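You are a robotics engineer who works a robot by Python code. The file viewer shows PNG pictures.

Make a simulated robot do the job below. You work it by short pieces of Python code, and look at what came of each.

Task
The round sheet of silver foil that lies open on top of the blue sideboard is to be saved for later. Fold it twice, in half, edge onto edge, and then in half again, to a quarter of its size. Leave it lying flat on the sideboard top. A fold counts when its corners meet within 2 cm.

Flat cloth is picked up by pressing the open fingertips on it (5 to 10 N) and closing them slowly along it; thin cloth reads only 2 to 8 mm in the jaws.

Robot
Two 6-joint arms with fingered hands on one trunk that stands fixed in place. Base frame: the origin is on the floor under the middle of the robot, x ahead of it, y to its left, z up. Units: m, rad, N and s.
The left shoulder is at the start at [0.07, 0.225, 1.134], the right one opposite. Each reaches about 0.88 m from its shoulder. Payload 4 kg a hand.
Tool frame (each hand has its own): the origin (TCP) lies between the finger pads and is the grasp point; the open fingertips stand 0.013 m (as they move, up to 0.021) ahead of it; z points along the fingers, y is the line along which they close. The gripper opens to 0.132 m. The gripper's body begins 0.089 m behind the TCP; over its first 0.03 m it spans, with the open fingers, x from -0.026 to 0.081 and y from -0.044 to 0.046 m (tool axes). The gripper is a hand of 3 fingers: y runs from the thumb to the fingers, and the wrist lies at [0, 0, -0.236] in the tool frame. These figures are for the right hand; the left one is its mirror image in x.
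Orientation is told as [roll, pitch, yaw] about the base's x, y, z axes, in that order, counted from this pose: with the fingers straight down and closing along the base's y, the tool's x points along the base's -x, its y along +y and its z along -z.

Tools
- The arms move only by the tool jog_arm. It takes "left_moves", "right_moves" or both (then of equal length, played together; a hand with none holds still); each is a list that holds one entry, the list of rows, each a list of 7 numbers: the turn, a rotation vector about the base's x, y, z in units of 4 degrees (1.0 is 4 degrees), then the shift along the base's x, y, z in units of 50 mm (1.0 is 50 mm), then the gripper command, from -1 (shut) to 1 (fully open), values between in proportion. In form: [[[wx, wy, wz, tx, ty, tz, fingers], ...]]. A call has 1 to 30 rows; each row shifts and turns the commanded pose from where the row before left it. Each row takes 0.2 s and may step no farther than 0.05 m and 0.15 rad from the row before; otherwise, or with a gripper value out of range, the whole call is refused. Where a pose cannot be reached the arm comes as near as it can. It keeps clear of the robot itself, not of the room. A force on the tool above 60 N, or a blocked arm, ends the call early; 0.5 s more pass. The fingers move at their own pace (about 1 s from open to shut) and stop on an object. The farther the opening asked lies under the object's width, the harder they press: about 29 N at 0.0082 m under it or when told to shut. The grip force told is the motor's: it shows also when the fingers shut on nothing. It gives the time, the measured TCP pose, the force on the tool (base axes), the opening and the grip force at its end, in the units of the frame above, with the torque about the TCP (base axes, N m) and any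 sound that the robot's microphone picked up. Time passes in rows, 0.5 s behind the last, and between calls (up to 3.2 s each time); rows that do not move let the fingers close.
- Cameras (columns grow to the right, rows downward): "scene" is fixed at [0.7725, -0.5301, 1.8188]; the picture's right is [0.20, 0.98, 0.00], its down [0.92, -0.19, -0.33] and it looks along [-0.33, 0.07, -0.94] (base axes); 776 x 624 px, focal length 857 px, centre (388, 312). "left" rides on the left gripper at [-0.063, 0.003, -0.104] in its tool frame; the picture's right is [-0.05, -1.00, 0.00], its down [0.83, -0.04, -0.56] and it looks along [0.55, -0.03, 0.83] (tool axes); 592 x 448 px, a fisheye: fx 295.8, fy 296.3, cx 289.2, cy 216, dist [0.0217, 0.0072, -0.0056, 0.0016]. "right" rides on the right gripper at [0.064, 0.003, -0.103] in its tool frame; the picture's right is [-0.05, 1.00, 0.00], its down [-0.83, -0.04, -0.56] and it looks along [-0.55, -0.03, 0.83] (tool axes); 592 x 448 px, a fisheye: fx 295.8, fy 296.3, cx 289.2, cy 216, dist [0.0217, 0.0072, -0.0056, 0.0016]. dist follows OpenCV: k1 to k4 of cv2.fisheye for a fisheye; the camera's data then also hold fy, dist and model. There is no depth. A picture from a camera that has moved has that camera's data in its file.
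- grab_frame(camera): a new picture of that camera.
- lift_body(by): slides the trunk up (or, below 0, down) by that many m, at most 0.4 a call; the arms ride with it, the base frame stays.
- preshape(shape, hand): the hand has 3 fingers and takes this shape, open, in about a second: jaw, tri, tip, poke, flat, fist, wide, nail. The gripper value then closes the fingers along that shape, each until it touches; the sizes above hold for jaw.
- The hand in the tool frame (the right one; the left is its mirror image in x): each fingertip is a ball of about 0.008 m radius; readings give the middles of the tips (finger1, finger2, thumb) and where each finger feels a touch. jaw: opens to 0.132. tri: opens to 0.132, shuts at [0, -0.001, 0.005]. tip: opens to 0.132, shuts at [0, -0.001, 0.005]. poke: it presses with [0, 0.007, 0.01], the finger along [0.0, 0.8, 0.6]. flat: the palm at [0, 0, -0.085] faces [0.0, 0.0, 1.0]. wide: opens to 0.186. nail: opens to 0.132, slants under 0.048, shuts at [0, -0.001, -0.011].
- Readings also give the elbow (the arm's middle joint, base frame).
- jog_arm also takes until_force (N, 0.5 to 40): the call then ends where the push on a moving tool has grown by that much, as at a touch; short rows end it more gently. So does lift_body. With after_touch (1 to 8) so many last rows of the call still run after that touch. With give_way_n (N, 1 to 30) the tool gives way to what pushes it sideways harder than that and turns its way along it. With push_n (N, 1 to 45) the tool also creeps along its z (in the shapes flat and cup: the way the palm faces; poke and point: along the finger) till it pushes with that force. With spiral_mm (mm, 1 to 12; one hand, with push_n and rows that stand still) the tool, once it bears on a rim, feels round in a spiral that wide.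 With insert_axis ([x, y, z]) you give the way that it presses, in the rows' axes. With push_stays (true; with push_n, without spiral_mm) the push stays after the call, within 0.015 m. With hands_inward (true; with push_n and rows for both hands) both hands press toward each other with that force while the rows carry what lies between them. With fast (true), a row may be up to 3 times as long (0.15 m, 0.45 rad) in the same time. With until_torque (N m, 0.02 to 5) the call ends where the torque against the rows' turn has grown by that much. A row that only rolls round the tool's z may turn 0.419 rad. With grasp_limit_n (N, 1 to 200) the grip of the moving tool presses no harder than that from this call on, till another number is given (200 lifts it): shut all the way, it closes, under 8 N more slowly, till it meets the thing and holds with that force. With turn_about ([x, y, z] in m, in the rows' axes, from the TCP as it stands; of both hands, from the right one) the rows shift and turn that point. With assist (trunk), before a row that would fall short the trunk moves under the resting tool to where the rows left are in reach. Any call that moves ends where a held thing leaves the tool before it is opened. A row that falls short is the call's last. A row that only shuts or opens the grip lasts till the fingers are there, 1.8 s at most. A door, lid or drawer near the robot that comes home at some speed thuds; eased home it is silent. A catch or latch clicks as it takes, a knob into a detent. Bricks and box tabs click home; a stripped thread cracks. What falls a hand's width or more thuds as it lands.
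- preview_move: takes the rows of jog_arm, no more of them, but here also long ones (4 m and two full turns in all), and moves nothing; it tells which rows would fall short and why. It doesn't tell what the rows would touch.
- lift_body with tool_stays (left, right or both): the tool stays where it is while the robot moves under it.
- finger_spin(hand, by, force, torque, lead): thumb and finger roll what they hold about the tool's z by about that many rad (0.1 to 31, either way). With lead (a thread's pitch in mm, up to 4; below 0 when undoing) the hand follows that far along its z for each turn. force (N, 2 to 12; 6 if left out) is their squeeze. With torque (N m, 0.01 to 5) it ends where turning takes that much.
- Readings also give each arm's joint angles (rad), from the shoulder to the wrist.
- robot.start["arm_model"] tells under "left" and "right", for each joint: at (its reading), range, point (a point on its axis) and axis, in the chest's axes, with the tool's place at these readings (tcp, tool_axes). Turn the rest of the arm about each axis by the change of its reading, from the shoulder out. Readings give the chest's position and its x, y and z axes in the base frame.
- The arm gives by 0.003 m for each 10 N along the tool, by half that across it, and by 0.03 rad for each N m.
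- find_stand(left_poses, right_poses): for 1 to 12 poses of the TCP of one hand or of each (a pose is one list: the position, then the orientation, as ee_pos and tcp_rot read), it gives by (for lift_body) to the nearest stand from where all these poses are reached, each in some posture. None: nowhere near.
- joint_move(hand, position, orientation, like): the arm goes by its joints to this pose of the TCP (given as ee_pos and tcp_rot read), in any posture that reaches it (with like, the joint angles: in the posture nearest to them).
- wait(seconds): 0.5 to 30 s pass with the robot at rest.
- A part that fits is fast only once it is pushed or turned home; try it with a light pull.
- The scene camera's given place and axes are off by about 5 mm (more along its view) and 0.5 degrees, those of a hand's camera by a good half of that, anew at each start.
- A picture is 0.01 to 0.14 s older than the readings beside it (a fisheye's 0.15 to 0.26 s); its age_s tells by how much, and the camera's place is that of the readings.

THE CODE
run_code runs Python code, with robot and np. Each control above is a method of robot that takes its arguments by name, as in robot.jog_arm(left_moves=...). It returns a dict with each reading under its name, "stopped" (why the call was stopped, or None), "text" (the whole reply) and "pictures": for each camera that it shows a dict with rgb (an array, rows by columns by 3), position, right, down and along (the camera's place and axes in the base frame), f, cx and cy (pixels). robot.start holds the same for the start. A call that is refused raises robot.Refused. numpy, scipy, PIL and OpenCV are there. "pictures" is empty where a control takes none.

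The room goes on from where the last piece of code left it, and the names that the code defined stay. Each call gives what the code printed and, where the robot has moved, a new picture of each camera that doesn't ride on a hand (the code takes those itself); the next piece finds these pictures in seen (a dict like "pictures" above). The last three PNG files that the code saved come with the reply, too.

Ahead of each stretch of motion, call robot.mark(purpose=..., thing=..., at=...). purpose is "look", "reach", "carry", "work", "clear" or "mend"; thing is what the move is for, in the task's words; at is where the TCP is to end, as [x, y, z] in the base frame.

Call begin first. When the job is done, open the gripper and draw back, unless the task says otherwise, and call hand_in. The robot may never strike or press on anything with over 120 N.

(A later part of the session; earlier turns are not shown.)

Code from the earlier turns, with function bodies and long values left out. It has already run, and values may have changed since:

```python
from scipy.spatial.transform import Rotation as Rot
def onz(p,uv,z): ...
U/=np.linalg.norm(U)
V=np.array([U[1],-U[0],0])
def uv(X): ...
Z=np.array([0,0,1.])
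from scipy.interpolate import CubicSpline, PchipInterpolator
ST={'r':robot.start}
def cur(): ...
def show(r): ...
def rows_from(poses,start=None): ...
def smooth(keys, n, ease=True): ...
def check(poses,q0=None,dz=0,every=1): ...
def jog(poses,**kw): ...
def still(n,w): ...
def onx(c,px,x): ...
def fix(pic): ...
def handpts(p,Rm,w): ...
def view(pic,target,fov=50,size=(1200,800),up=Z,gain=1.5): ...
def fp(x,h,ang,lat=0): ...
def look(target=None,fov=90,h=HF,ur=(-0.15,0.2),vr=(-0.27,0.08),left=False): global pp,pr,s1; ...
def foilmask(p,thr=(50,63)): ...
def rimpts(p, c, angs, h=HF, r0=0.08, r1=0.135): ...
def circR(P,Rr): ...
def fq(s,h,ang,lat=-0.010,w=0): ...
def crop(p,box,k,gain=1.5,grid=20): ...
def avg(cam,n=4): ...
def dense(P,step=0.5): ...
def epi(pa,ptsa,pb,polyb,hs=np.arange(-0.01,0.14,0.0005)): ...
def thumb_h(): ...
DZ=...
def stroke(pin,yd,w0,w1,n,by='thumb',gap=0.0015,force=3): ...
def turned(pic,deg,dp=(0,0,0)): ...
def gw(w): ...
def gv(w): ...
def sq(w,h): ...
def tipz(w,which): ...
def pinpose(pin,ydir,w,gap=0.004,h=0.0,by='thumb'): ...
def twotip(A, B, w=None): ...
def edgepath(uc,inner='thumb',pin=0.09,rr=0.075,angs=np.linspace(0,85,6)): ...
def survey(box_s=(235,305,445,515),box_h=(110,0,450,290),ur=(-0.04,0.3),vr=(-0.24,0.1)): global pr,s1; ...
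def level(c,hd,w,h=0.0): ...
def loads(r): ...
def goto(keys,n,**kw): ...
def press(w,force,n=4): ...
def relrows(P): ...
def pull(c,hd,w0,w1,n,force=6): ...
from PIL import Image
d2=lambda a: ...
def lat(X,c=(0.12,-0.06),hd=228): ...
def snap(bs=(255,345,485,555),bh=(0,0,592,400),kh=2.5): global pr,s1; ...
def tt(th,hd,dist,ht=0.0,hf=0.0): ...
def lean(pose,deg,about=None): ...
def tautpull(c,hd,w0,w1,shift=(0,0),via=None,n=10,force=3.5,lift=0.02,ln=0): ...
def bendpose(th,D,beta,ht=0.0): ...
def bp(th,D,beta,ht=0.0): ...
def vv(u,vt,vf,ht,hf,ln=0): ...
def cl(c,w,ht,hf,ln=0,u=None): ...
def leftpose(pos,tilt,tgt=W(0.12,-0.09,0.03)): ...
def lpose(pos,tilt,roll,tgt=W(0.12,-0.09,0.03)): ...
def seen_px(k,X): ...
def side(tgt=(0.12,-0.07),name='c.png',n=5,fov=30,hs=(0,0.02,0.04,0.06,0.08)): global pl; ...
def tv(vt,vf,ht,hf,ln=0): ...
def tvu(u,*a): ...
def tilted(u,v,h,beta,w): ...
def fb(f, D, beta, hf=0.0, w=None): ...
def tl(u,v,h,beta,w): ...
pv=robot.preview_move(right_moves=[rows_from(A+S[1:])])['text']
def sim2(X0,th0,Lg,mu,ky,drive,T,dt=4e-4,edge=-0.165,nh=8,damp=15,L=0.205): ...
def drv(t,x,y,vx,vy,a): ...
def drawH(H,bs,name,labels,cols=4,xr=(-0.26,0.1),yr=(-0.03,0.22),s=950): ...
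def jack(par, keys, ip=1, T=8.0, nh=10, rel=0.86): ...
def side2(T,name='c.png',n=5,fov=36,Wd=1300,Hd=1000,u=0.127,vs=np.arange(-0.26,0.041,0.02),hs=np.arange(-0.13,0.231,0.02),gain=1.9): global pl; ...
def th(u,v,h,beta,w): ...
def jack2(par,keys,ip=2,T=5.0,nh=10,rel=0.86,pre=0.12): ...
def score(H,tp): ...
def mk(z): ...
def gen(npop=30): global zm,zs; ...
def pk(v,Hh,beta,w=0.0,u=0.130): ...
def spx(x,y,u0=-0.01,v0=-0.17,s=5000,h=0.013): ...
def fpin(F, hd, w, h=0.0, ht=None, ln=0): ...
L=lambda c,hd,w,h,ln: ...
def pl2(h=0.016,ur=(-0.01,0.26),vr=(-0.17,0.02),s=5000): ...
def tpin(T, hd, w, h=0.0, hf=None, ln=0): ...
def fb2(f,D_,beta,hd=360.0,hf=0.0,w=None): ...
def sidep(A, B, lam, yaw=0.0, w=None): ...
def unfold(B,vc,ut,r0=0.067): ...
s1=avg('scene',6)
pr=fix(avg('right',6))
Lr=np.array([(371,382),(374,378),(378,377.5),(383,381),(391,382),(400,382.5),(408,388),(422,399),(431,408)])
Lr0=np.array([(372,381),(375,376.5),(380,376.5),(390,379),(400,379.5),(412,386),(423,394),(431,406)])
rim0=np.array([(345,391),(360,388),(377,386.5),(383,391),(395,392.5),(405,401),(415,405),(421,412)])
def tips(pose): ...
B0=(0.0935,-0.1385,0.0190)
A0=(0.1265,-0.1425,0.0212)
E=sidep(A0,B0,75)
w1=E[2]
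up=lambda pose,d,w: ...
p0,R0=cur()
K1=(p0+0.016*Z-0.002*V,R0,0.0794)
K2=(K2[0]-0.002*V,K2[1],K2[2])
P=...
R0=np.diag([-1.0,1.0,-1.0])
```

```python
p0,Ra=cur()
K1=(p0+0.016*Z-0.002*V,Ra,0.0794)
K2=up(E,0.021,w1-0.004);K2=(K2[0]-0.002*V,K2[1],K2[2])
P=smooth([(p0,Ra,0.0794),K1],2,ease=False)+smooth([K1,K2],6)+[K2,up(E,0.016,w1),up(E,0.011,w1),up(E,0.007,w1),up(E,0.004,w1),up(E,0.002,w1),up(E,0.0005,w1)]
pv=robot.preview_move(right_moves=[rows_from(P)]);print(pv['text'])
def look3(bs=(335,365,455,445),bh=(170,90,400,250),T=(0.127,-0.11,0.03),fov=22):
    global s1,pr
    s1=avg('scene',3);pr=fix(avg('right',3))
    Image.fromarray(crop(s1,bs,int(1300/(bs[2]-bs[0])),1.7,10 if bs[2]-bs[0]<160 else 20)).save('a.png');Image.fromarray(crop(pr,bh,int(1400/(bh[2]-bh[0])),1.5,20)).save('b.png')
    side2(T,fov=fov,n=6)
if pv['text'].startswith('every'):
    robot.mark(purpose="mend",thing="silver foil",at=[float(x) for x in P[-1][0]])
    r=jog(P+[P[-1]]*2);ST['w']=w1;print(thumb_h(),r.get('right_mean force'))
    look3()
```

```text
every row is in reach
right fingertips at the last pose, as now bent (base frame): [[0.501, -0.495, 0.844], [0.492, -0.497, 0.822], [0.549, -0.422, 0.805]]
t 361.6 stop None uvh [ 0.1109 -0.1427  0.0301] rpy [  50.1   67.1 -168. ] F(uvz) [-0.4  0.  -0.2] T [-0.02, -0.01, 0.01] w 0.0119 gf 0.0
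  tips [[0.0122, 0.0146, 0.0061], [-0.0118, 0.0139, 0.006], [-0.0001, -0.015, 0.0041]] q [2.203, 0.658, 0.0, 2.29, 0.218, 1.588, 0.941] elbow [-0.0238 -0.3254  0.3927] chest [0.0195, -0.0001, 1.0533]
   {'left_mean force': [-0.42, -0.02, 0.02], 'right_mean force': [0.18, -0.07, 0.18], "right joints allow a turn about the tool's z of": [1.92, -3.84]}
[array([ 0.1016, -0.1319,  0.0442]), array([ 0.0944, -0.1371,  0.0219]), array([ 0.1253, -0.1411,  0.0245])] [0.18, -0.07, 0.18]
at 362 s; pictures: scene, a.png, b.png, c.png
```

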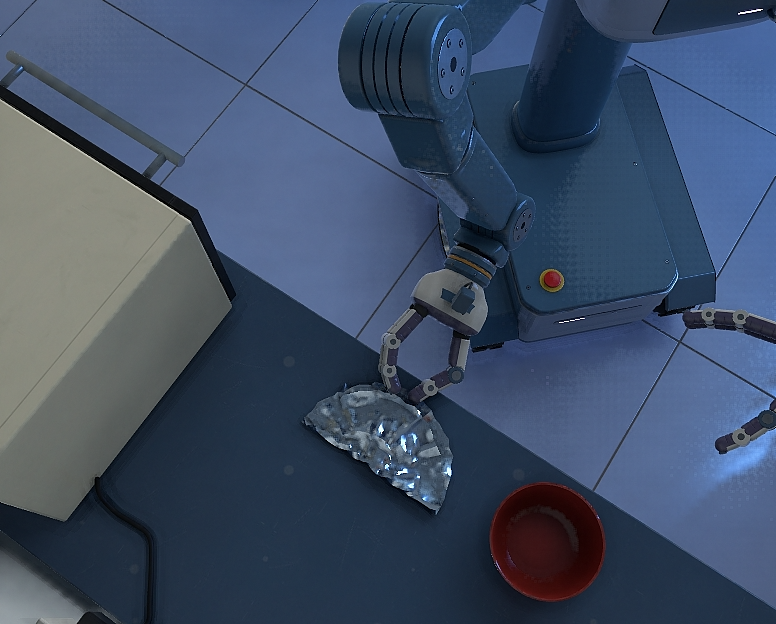

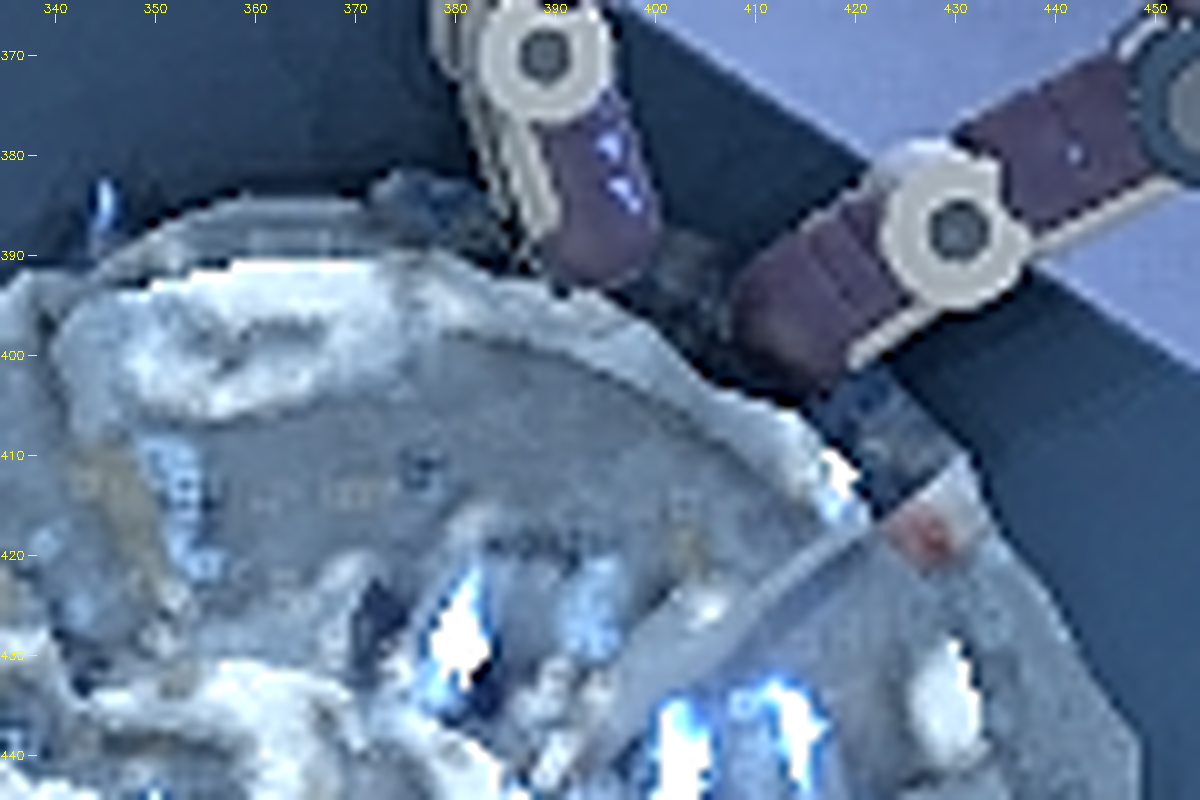

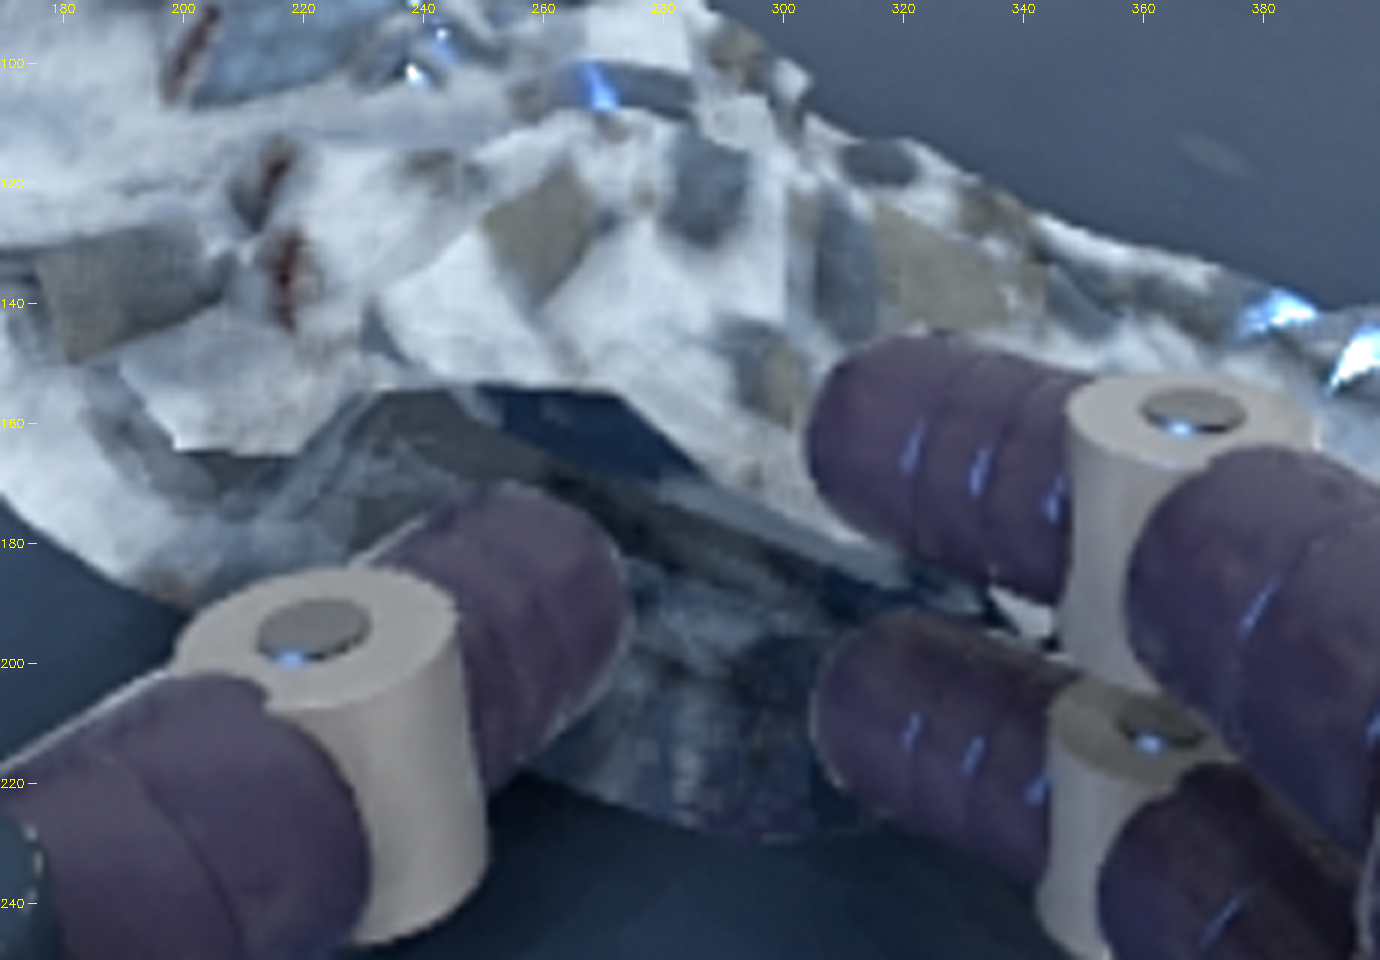

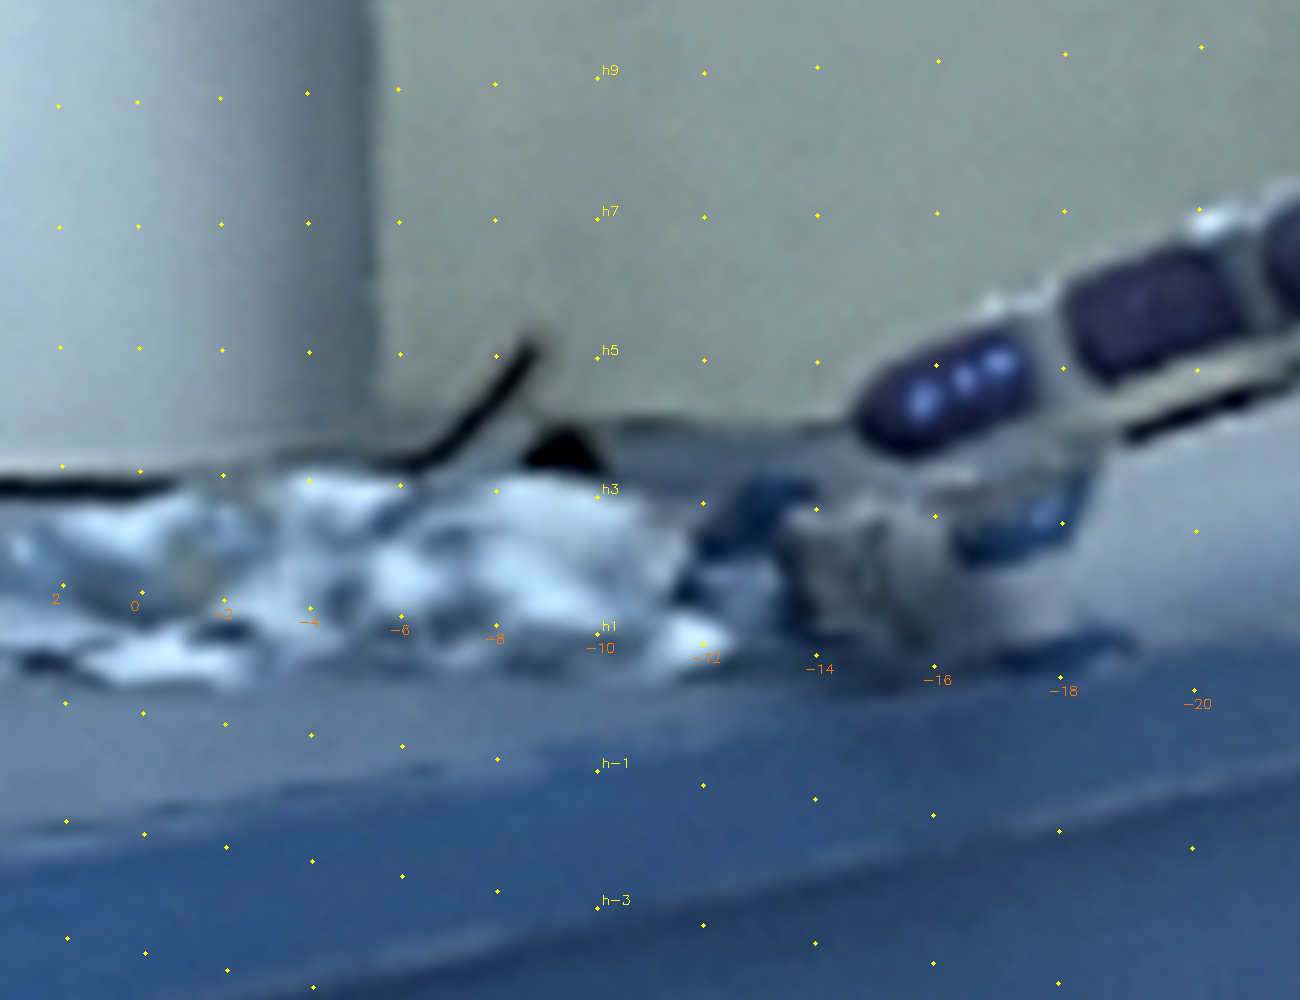

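```python
print(robot.start['arm_model']['right']['range'])
rows=[[0,0,0,0,0,-0.001/0.05,gv(w1)] for _ in range(6)]
r=robot.jog_arm(right_moves=[rows],until_force=2.0);show(r);print(thumb_h())
r=robot.wait(seconds=0.5);print(r.get('right_mean force'),r['right_torque'],[ (k,r[k]) for k in r if 'touch' in k])
look3()
```

```text
[[-1.15192, 2.96706], [-0.40143, 2.56563], [0.0, 0.0], [0.03491, 2.51327], [-2.86234, 2.86234], [-2.00713, 2.00713], [-3.00197, 3.00197]]
t 363.5 stop stopped in row 6 (right hand): the force on the tool changed by as much as was asked; the commanded pose now lies on the row's line, as far along as the tool got uvh [ 0.1101 -0.1426  0.0242] rpy [  50.1   67.  -168. ] F(uvz) [ 1.1 -0.1  1.1] T [-0.02, 0.01, -0.03] w 0.0126 gf 0.0
  tips [[0.0122, 0.0146, 0.0061], [-0.0125, 0.0132, 0.0052], [-0.0001, -0.015, 0.0041]] q [2.185, 0.646, 0.0, 2.281, 0.22, 1.592, 0.956] elbow [-0.022  -0.3235  0.3909] chest [0.0193, -0.0003, 1.0533]
   {"right joints allow a turn about the tool's z of": [1.92, -3.84], 'stopped in row 6 (right hand)': "the force on the tool changed by as much as was asked; the commanded pose now lies on the row's line, as far along as the tool got"}
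[array([ 0.1009, -0.1318,  0.0383]), array([ 0.094 , -0.1381,  0.0153]), array([ 0.1245, -0.141 ,  0.0186])]
[-0.41, 0.12, 0.91] [-0.05, 0.02, -0.04] []
at 364 s; pictures: scene, a.png, b.png, c.png
```

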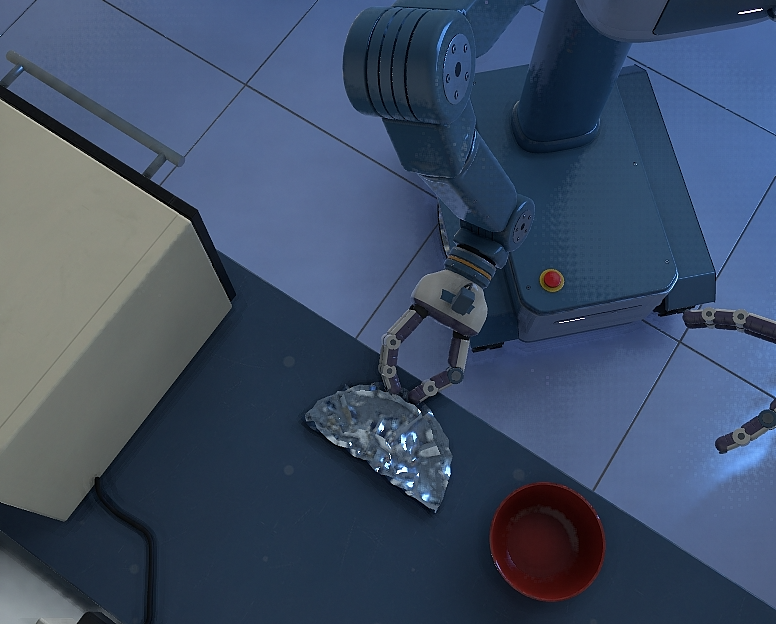

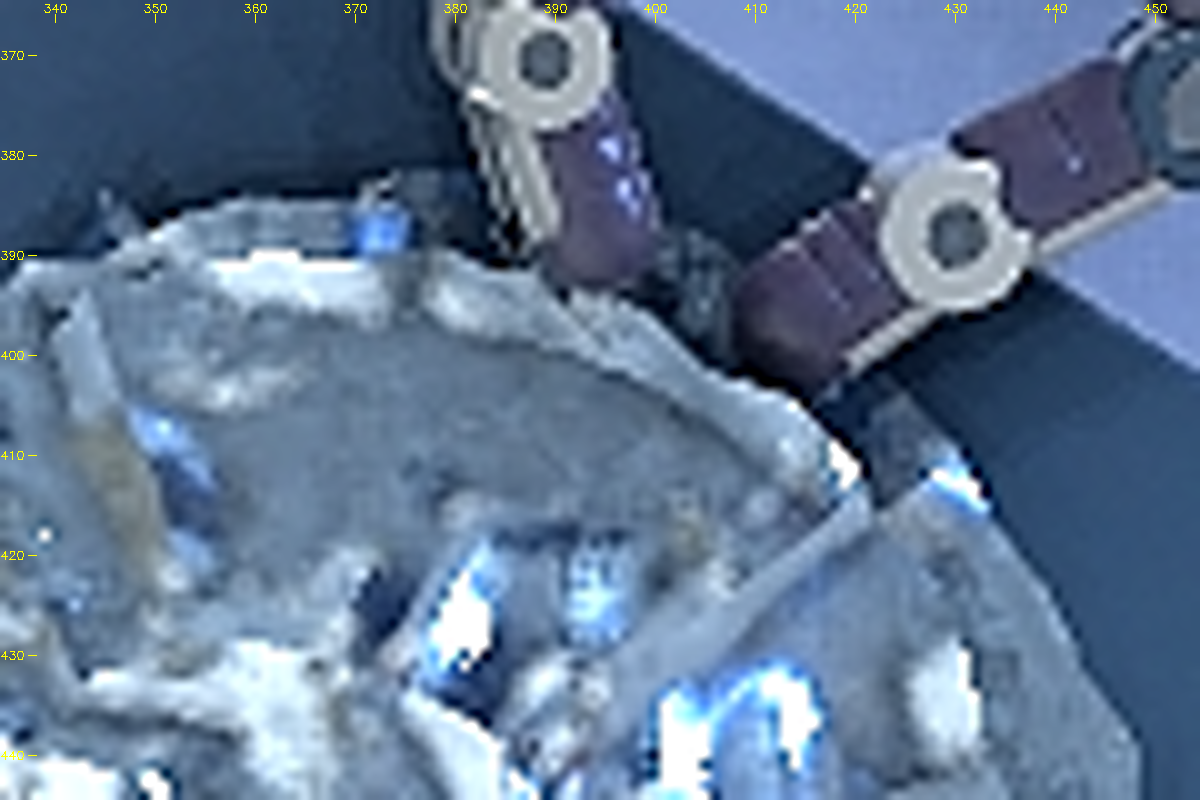

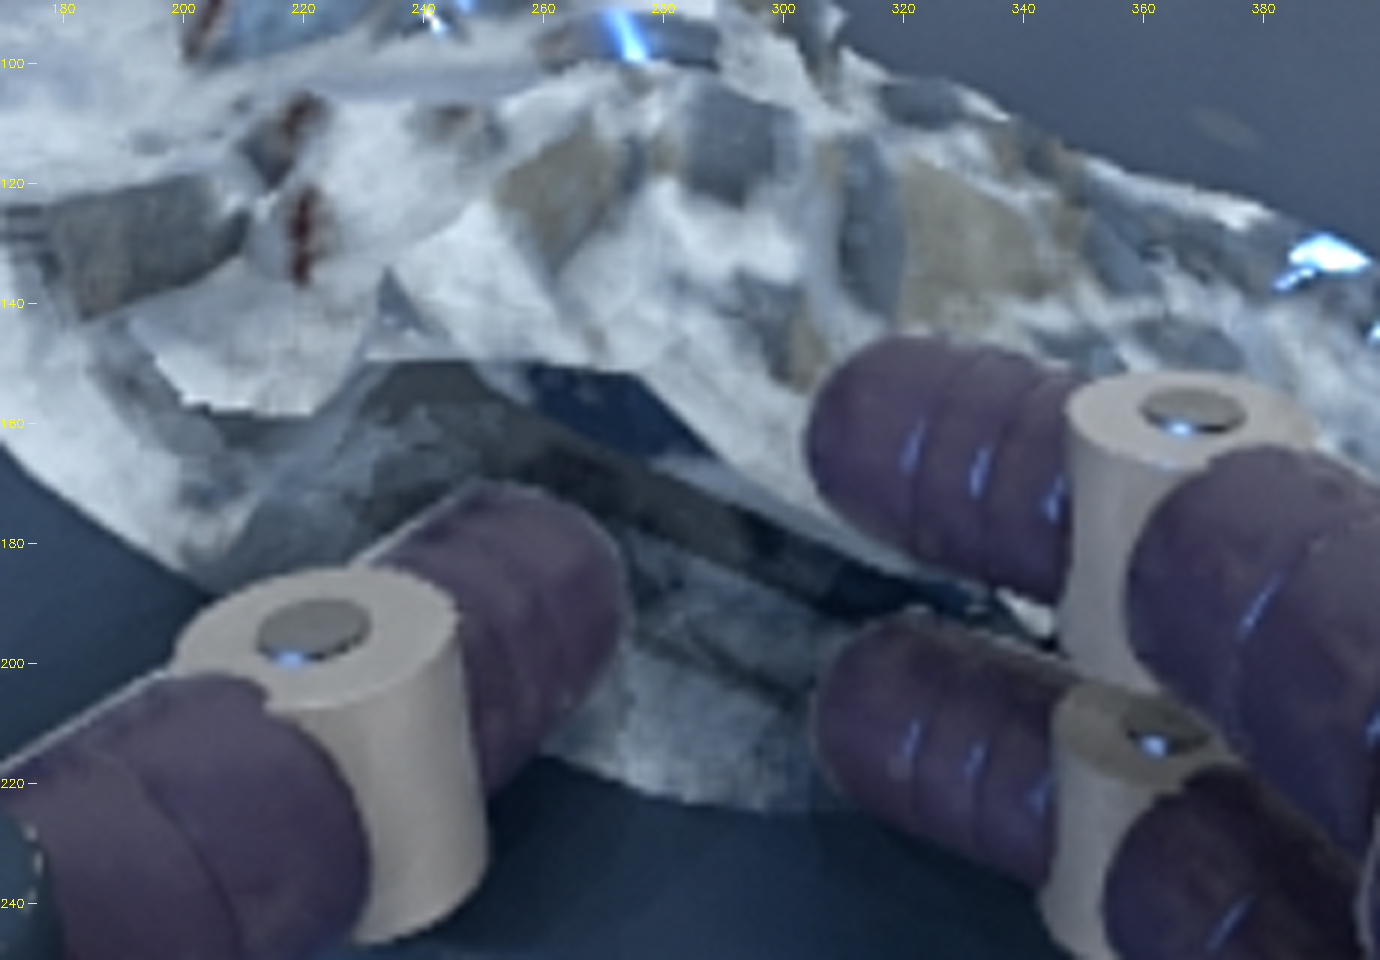

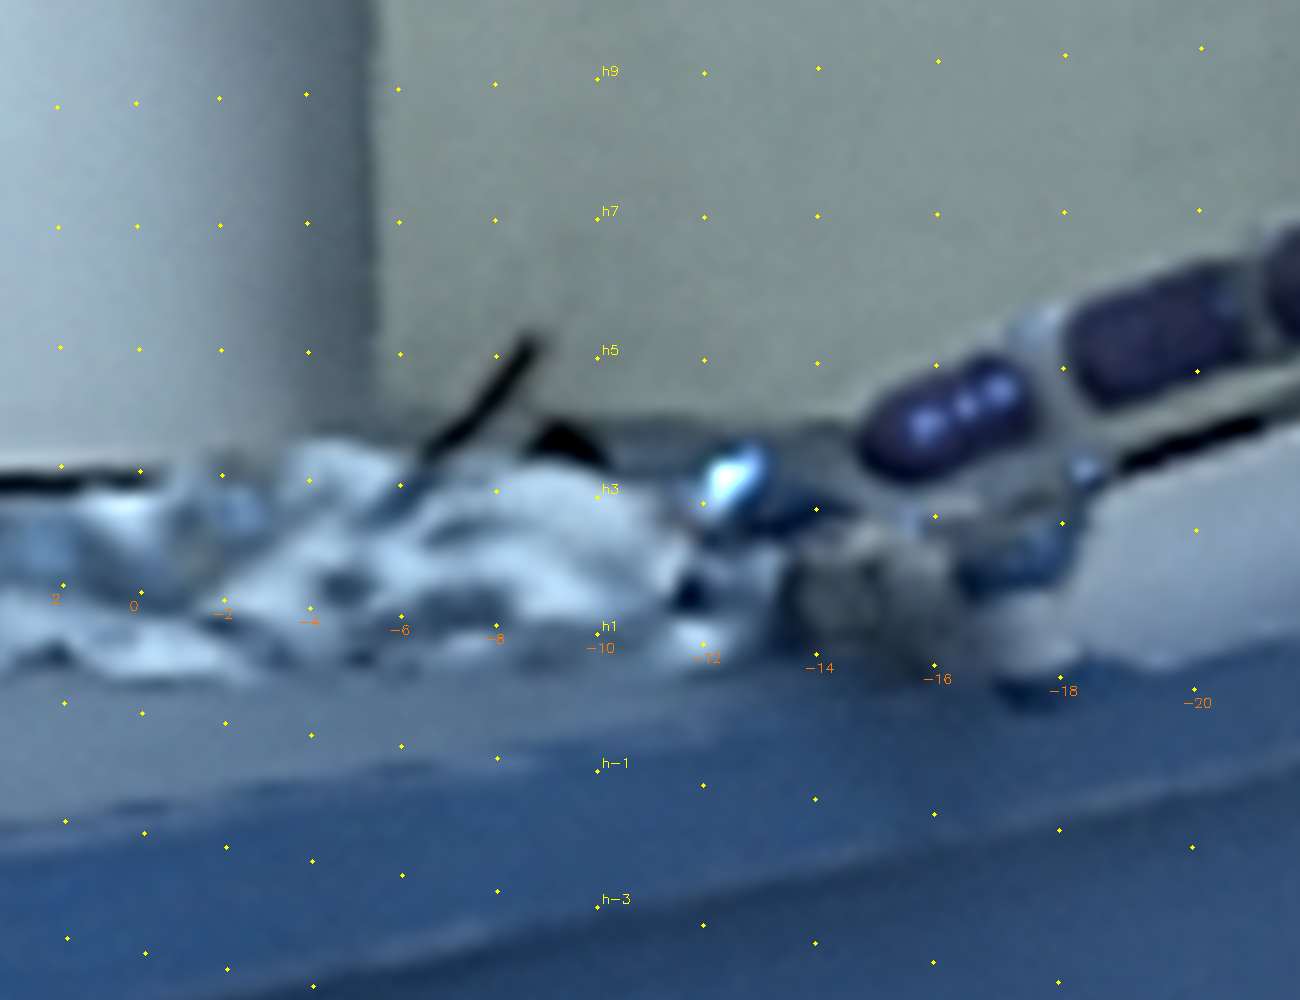

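```python
B1=(0.094,-0.138,0.016)
K=[sidep((0.1268,-0.1418,0.0184),B1,75),sidep((0.1285,-0.132,0.0186),B1,77),sidep((0.1275,-0.1215,0.0195),B1,78)]
print([k[2] for k in K]);print(np.round(Rot.from_matrix(K[0][1]@cur()[1].T).as_rotvec(),3),K[0][0]-cur()[0])
def pinpath(Ak,lams,B,n,yaws=None):
    Ak=np.array(Ak,float);s=np.r_[0,np.cumsum(np.linalg.norm(np.diff(Ak,axis=0),axis=1))];s/=s[-1];t=np.linspace(0,1,n+1)
    Ai=PchipInterpolator(s,Ak)(t);li=np.interp(t,s,lams);yi=np.interp(t,s,yaws if yaws is not None else np.zeros(len(s)))
    B=np.array(B,float);Bi=PchipInterpolator(s,B)(t) if B.ndim==2 else [B]*(n+1)
    return [sidep(tuple(a),tuple(b),l,y) for a,b,l,y in zip(Ai,Bi,li,yi)]
P=pinpath([(0.1268,-0.1418,0.0184),(0.1288,-0.132,0.0186),(0.1280,-0.1215,0.0195)],[75,77,78],B1,10)
print(np.round([p[2] for p in P],4))
rows=still(3,w1)+relrows(P)
pv=robot.preview_move(right_moves=[rows]);print(pv['text'])
robot.mark(purpose="mend",thing="silver foil",at=[float(x) for x in P[-1][0]])
try:
    r=robot.jog_arm(right_moves=[rows],push_n=2.0,insert_axis=[0,0,-1]);show(r);ST['w']=P[-1][2];print(thumb_h());look3()
except robot.Refused as e: print('refused',e)
```

```text
[0.012855145437997866, 0.015000151514803595, 0.017535193822462738]
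[ 0.008 -0.001  0.003] [ 0.00122207  0.00146368 -0.00037371]
[0.0129 0.0134 0.0139 0.0145 0.015  0.0154 0.0158 0.0163 0.0169 0.0174
 0.018 ]
every row is in reach
right fingertips at the last pose, as now bent (base frame): [[0.52, -0.476, 0.83], [0.513, -0.472, 0.807], [0.543, -0.462, 0.812]]
t 367.1 stop None uvh [ 0.113  -0.1314  0.0254] rpy [ 40.9  69.3 150.6] F(uvz) [ 0.7 -0.9  2. ] T [-0.06, 0.03, 0.0] w 0.0173 gf 0.0
  tips [[0.0116, 0.0156, 0.0063], [-0.0124, 0.0178, 0.0052], [0.0, -0.0183, 0.0031]] q [2.119, 0.099, 0.0, 1.958, 1.21, 1.295, 1.176] elbow [ 0.1386 -0.3947  0.405 ] chest [0.0194, -0.0, 1.0532]
   {"right joints allow a turn about the tool's z of": [1.745, -4.014]}
[array([ 0.0974, -0.128 ,  0.0382]), array([ 0.0936, -0.1379,  0.0165]), array([ 0.128 , -0.1218,  0.0203])]
at 367 s; pictures: scene, a.png, b.png, c.png
```

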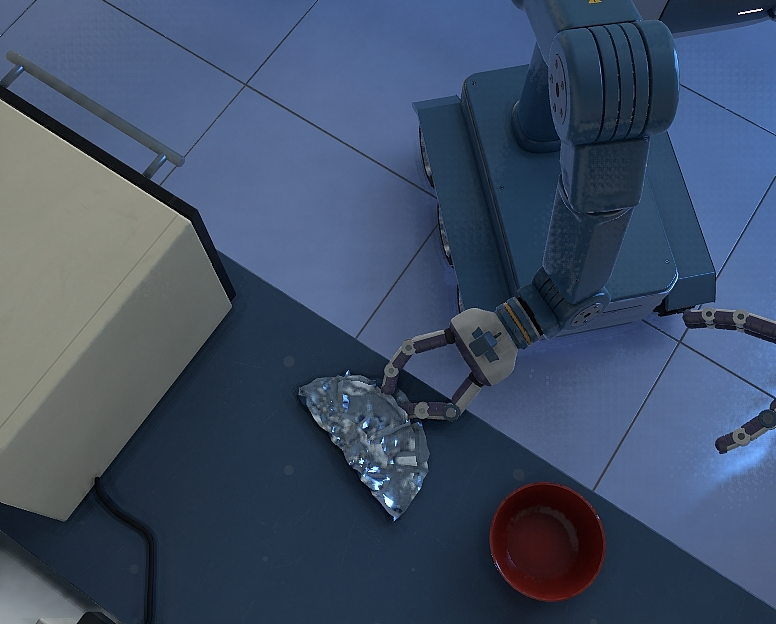

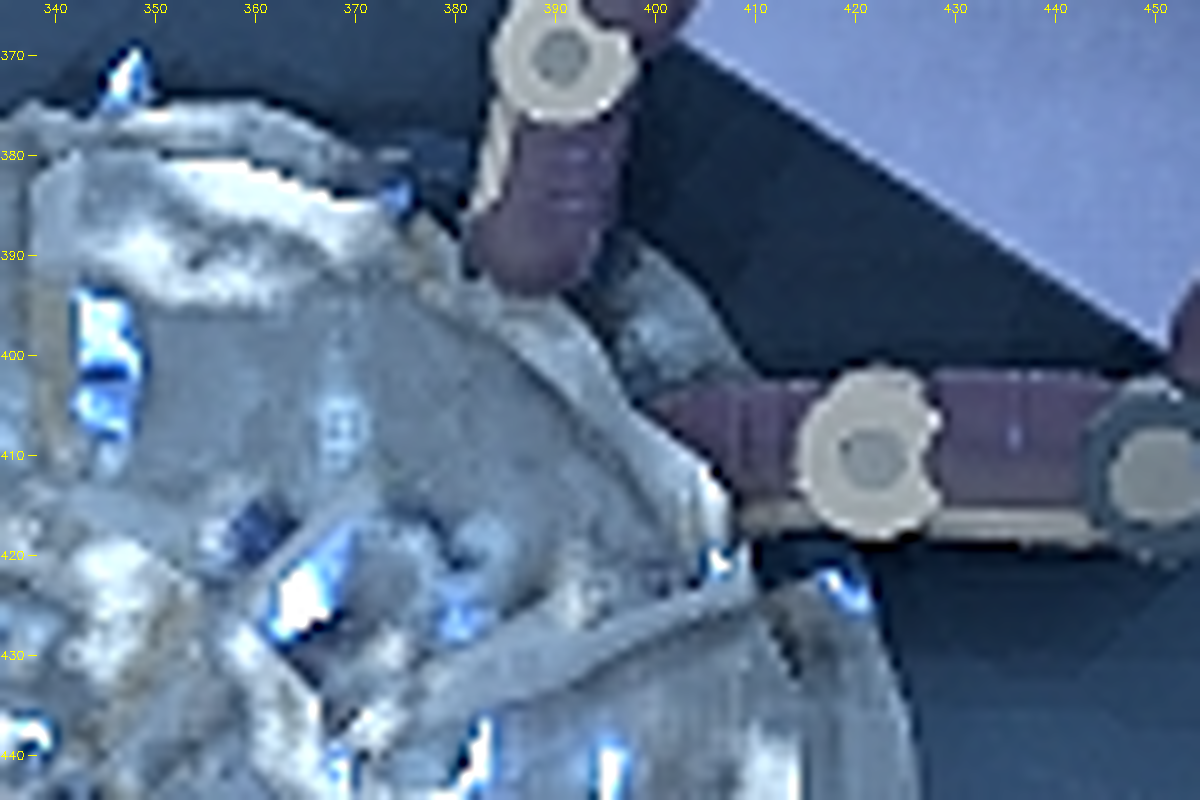

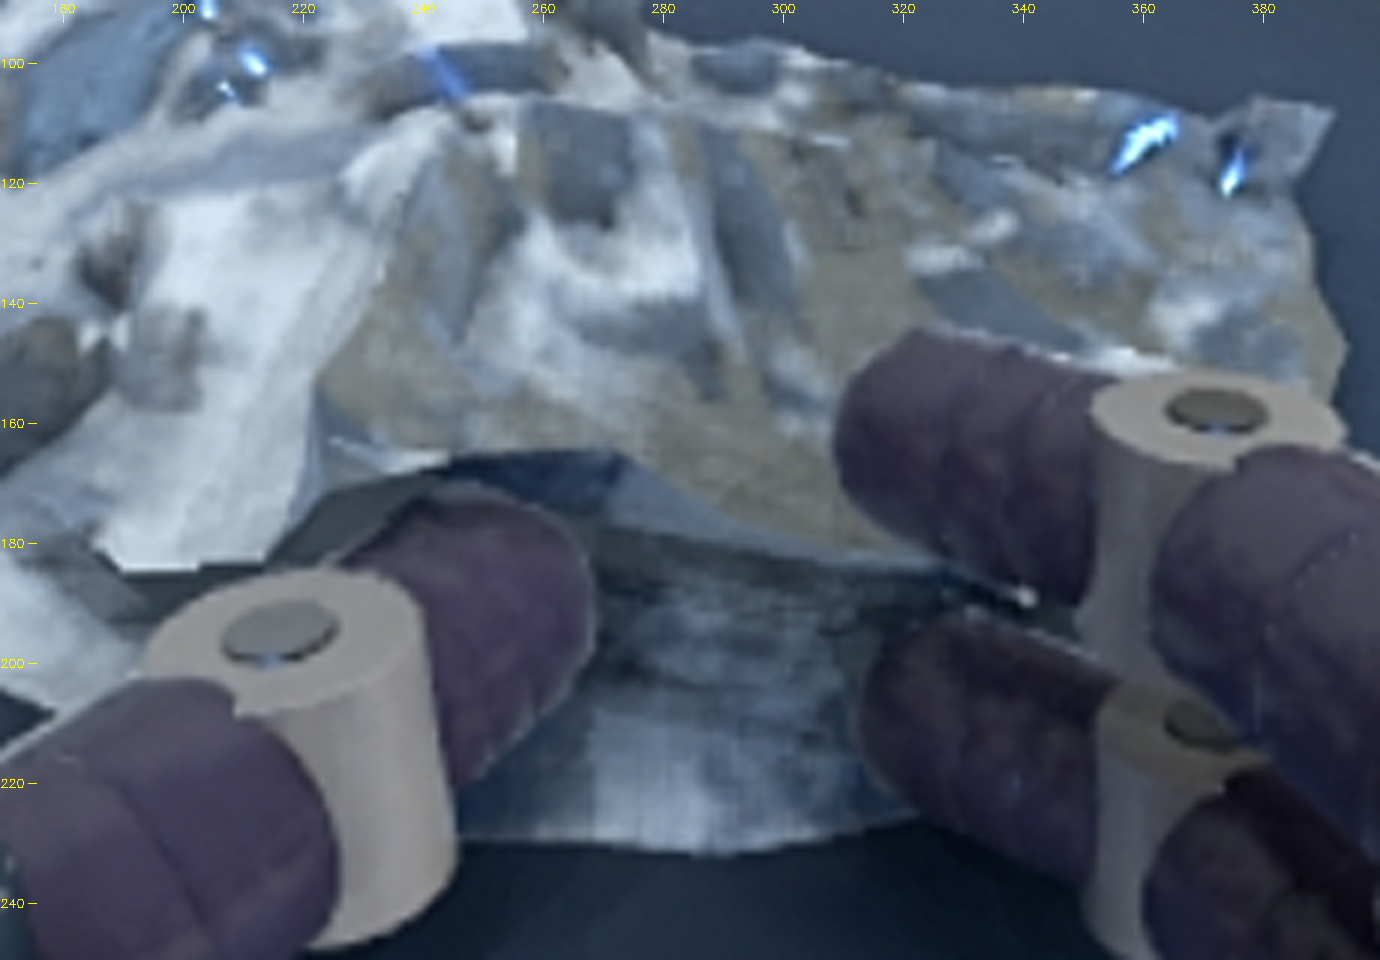

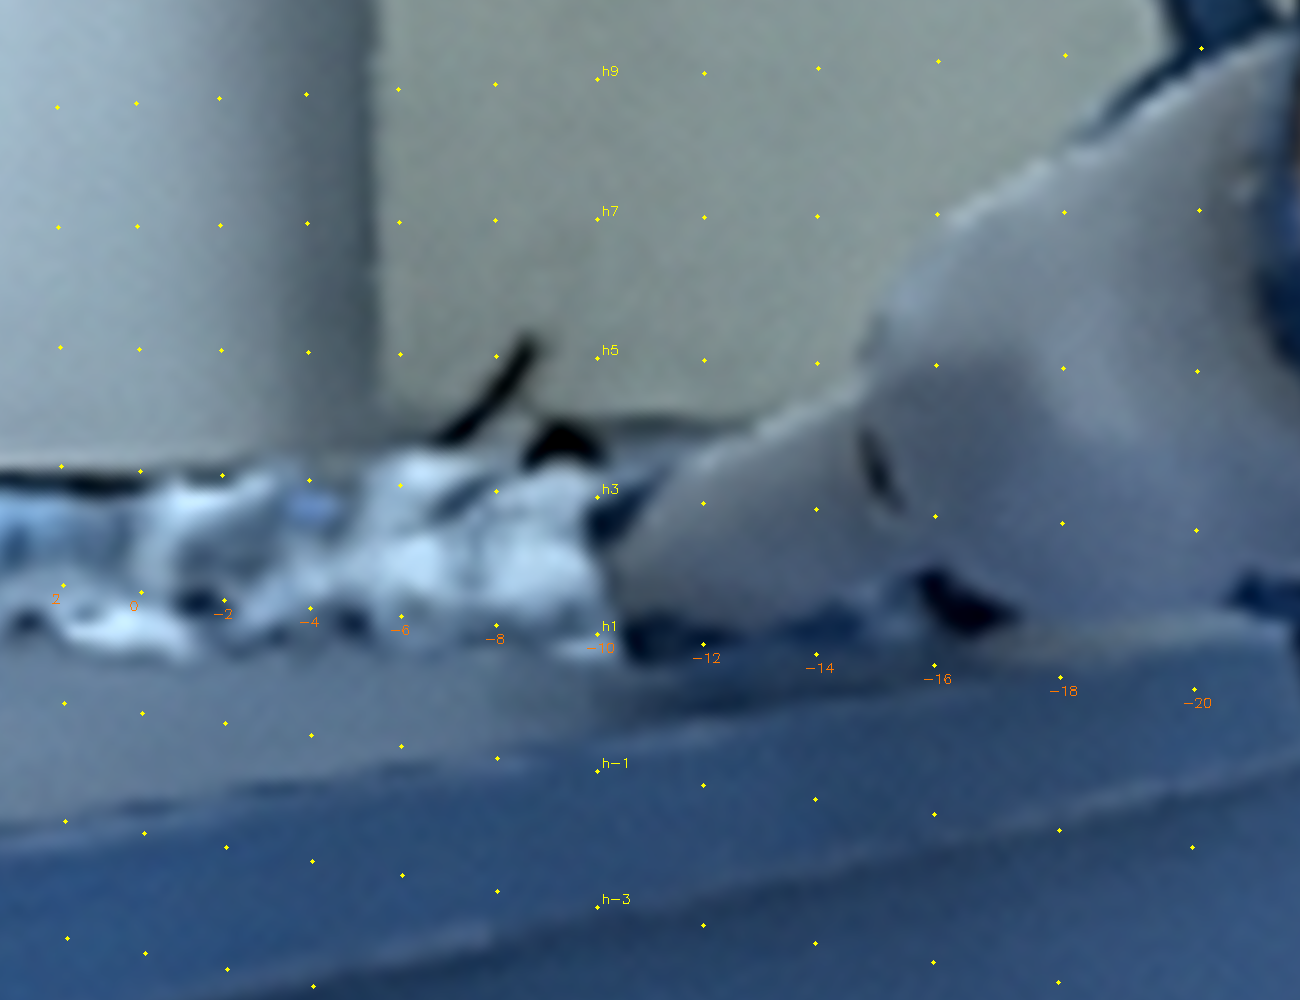

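```python
s1=avg('scene',4)
Image.fromarray(crop(s1,(280,350,480,540),6,1.6)).save('a.png')
ce=uv(onz(s1,np.array([(299,388),(395,519)]),0.79+0.018)-0.005*V);print(ce)
e=(ce[1]-ce[0])[:2];e/=np.linalg.norm(e);nn=np.array([-e[1],e[0]]);print(e,nn,np.degrees(np.arctan2(nn[0],nn[1])))
tb=thumb_h();Bm=tb[1].copy();Am=tb[2].copy()
ff=lambda X:np.round([(X[:2]-Bm[:2])@e,(X[:2]-ce[0][:2])@nn,X[2]],4)
print('f1',ff(tb[0]),'f2',ff(tb[1]),'thumb',ff(tb[2]))
FA=lambda de,dn,h:(*(Am[:2]+de*e+dn*nn),h)
Ak=[FA(0,0,0.0203),FA(0,0.004,0.025),FA(-0.001,0.009,0.032),FA(-0.002,0.015,0.043),FA(-0.004,0.027,0.058)]
for lams,yaws in (([78,80,80,76,66],[0,-10,-20,-25,-25]),([78,76,72,66,58],[0,-5,-10,-15,-18])):
    P=pinpath(Ak,lams,Bm,12,yaws)
    check(P,dz=DZ,every=3)
    for k in P[::2]: print('   f1',ff(tips(k)[0]),'th',ff(tips(k)[2]),'z',np.round([k[1][:,2]@U,k[1][:,2]@V,k[1][2,2]],2),round(k[2],4))
    print(robot.preview_move(right_moves=[relrows(P)])['text'])
```

```text
[[ 0.0043 -0.074   0.018 ]
 [ 0.1872 -0.0094  0.018 ]]
[0.94291417 0.33303584] [-0.33303584  0.94291417] -19.453142615876953
f1 [ 0.0069 -0.0819  0.0382] f2 [ 0.     -0.09    0.0165] thumb [ 0.0378 -0.0863  0.0203]
0 [ 0.1131 -0.1316  0.0252] [2.12 0.1  1.97 1.19 1.29 1.2 ] err 0.0 0.0 elb [ 0.15 -0.38  0.4 ] wr [ 0.21 -0.34  0.09] oven 0.293
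3 [ 0.1105 -0.1287  0.0299] [2.12 0.07 1.88 1.36 1.28 1.37] err 0.0 0.0 elb [ 0.16 -0.39  0.4 ] wr [ 0.23 -0.32  0.09] oven 0.297
6 [ 0.1077 -0.1267  0.0349] [2.17 0.1  1.88 1.4  1.22 1.57] err 0.0 0.0 elb [ 0.15 -0.39  0.41] wr [ 0.23 -0.31  0.11] oven 0.294
9 [ 0.1048 -0.1241  0.0394] [2.25 0.16 1.92 1.38 1.15 1.72] err 0.0 0.0 elb [ 0.12 -0.38  0.43] wr [ 0.22 -0.3   0.14] oven 0.287
12 [ 0.1018 -0.1209  0.0435] [2.33 0.24 1.96 1.34 1.08 1.83] err 0.0 0.0 elb [ 0.09 -0.38  0.45] wr [ 0.21 -0.29  0.16] oven 0.278
   f1 [ 0.0047 -0.0831  0.039 ] th [ 0.0378 -0.0863  0.0203] z [-0.42  0.87 -0.27] 0.0182
   f1 [ 0.0002 -0.0835  0.0396] th [ 0.0377 -0.0812  0.0263] z [-0.49  0.83 -0.27] 0.02
   f1 [-0.0043 -0.0841  0.0394] th [ 0.0368 -0.0769  0.0326] z [-0.54  0.79 -0.28] 0.0225
   f1 [-0.0085 -0.0842  0.0382] th [ 0.0361 -0.0733  0.0395] z [-0.53  0.78 -0.34] 0.0264
   f1 [-0.012  -0.0843  0.0365] th [ 0.0354 -0.0692  0.0461] z [-0.52  0.76 -0.39] 0.0312
   f1 [-0.0147 -0.0838  0.0345] th [ 0.0347 -0.0645  0.0522] z [-0.48  0.75 -0.46] 0.0366
   f1 [-0.0168 -0.0837  0.0325] th [ 0.0338 -0.0593  0.058 ] z [-0.44  0.73 -0.51] 0.0425
every row is in reach
right fingertips at the last pose, as now bent (base frame): [[0.509, -0.489, 0.83], [0.519, -0.475, 0.814], [0.543, -0.485, 0.841]]
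0 [ 0.1131 -0.1316  0.0252] [2.12 0.1  1.97 1.19 1.29 1.2 ] err 0.0 0.0 elb [ 0.15 -0.38  0.4 ] wr [ 0.21 -0.34  0.09] oven 0.293
3 [ 0.1098 -0.1278  0.0302] [2.23 0.16 1.96 1.29 1.14 1.32] err 0.0 0.0 elb [ 0.13 -0.38  0.43] wr [ 0.21 -0.31  0.13] oven 0.289
6 [ 0.1064 -0.1256  0.0351] [2.32 0.25 2.01 1.23 1.07 1.54] err 0.0 0.0 elb [ 0.09 -0.37  0.45] wr [ 0.2  -0.31  0.16] oven 0.279
9 [ 0.1036 -0.1232  0.0394] [2.39 0.34 2.05 1.16 1.04 1.72] err 0.0 0.0 elb [ 0.06 -0.37  0.46] wr [ 0.18 -0.3   0.17] oven 0.27
12 [ 0.1009 -0.1201  0.0433] [2.43 0.41 2.06 1.14 1.02 1.83] err 0.0 0.0 elb [ 0.03 -0.36  0.46] wr [ 0.17 -0.3   0.18] oven 0.264
   f1 [ 0.0047 -0.0831  0.039 ] th [ 0.0378 -0.0863  0.0203] z [-0.42  0.87 -0.27] 0.0182
   f1 [-0.0002 -0.0809  0.0387] th [ 0.0377 -0.0812  0.0263] z [-0.45  0.81 -0.37] 0.02
   f1 [-0.0051 -0.0797  0.0376] th [ 0.0368 -0.0769  0.0326] z [-0.43  0.78 -0.46] 0.0225
   f1 [-0.0093 -0.0794  0.0359] th [ 0.0361 -0.0733  0.0395] z [-0.38  0.77 -0.52] 0.0264
   f1 [-0.0127 -0.0796  0.034 ] th [ 0.0354 -0.0692  0.0461] z [-0.34  0.76 -0.55] 0.0312
   f1 [-0.0152 -0.0799  0.0321] th [ 0.0347 -0.0645  0.0522] z [-0.32  0.75 -0.58] 0.0366
   f1 [-0.0172 -0.0804  0.0303] th [ 0.0338 -0.0593  0.058 ] z [-0.3   0.74 -0.6 ] 0.0425
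every row is in reach
right fingertips at the last pose, as now bent (base frame): [[0.51, -0.491, 0.828], [0.519, -0.474, 0.814], [0.543, -0.486, 0.841]]
at 367 s; pictures: scene, a.png
```

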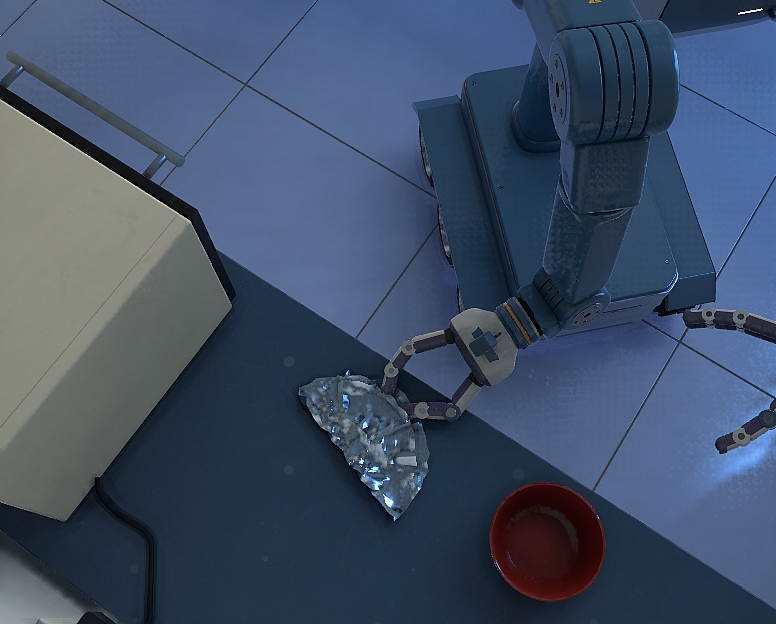

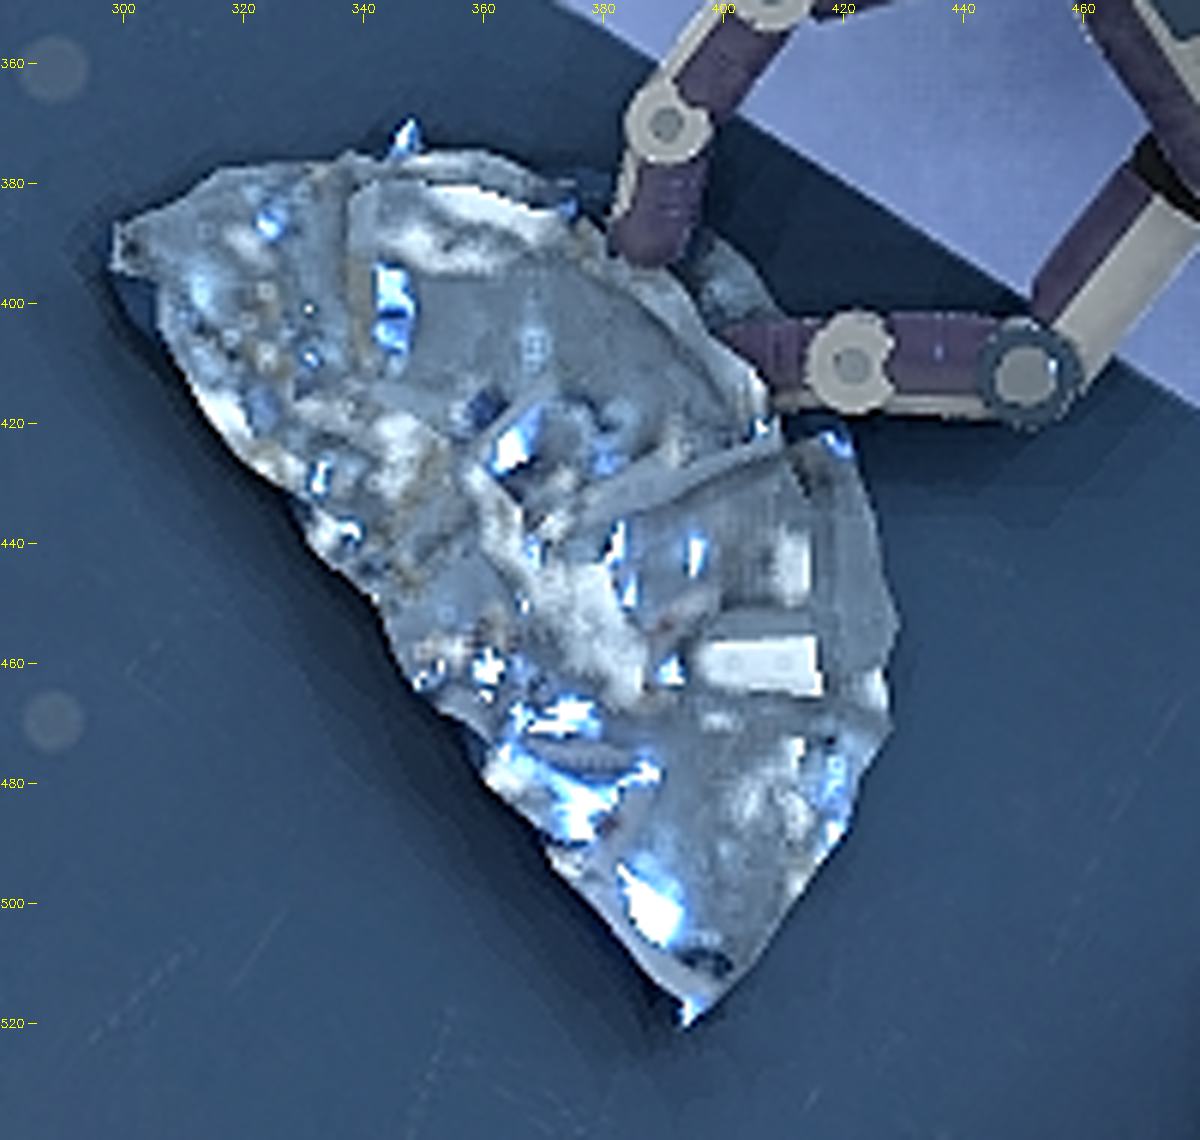

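```python
Ak=[FA(0,0,0.0203),FA(0,0.005,0.0245),FA(-0.001,0.010,0.031),FA(-0.002,0.0155,0.042)]
P=pinpath(Ak,[78,80,80,77],Bm,9,[0,-10,-20,-25])
rows=relrows(P);print(robot.preview_move(right_moves=[rows])['text'])
robot.mark(purpose="mend",thing="silver foil",at=[float(x) for x in P[-1][0]])
r=robot.jog_arm(right_moves=[rows],push_n=2.0,insert_axis=[0,0,-1]);show(r);ST['w']=P[-1][2];print(thumb_h());look3(bs=(280,350,480,540),bh=(100,20,440,270),T=(0.127,-0.09,0.04),fov=26)
```

```text
every row is in reach
right fingertips at the last pose, as now bent (base frame): [[0.51, -0.483, 0.83], [0.514, -0.473, 0.808], [0.545, -0.476, 0.83]]
t 369.4 stop None uvh [ 0.104  -0.1261  0.0366] rpy [-39.6  62.7  54.8] F(uvz) [-0.7 -0.4  7.4] T [-0.05, 0.21, 0.03] w 0.0284 gf 0.0
  tips [[0.012, 0.022, 0.0047], [-0.0117, 0.0223, 0.0048], [-0.0002, -0.0229, 0.0046]] q [2.169, 0.108, 0.0, 1.85, 1.452, 1.216, 1.562] elbow [ 0.1312 -0.4006  0.4183] chest [0.0194, 0.0007, 1.0538]
   {'right_touch': [None, [-0.0169, 0.0265, 0.009], None], "right joints allow a turn about the tool's z of": [1.396, -4.538]}
[array([ 0.0807, -0.1361,  0.0392]), array([ 0.0912, -0.1381,  0.018 ]), array([ 0.1174, -0.1075,  0.0415])]
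at 370 s; pictures: scene, a.png, b.png, c.png
```

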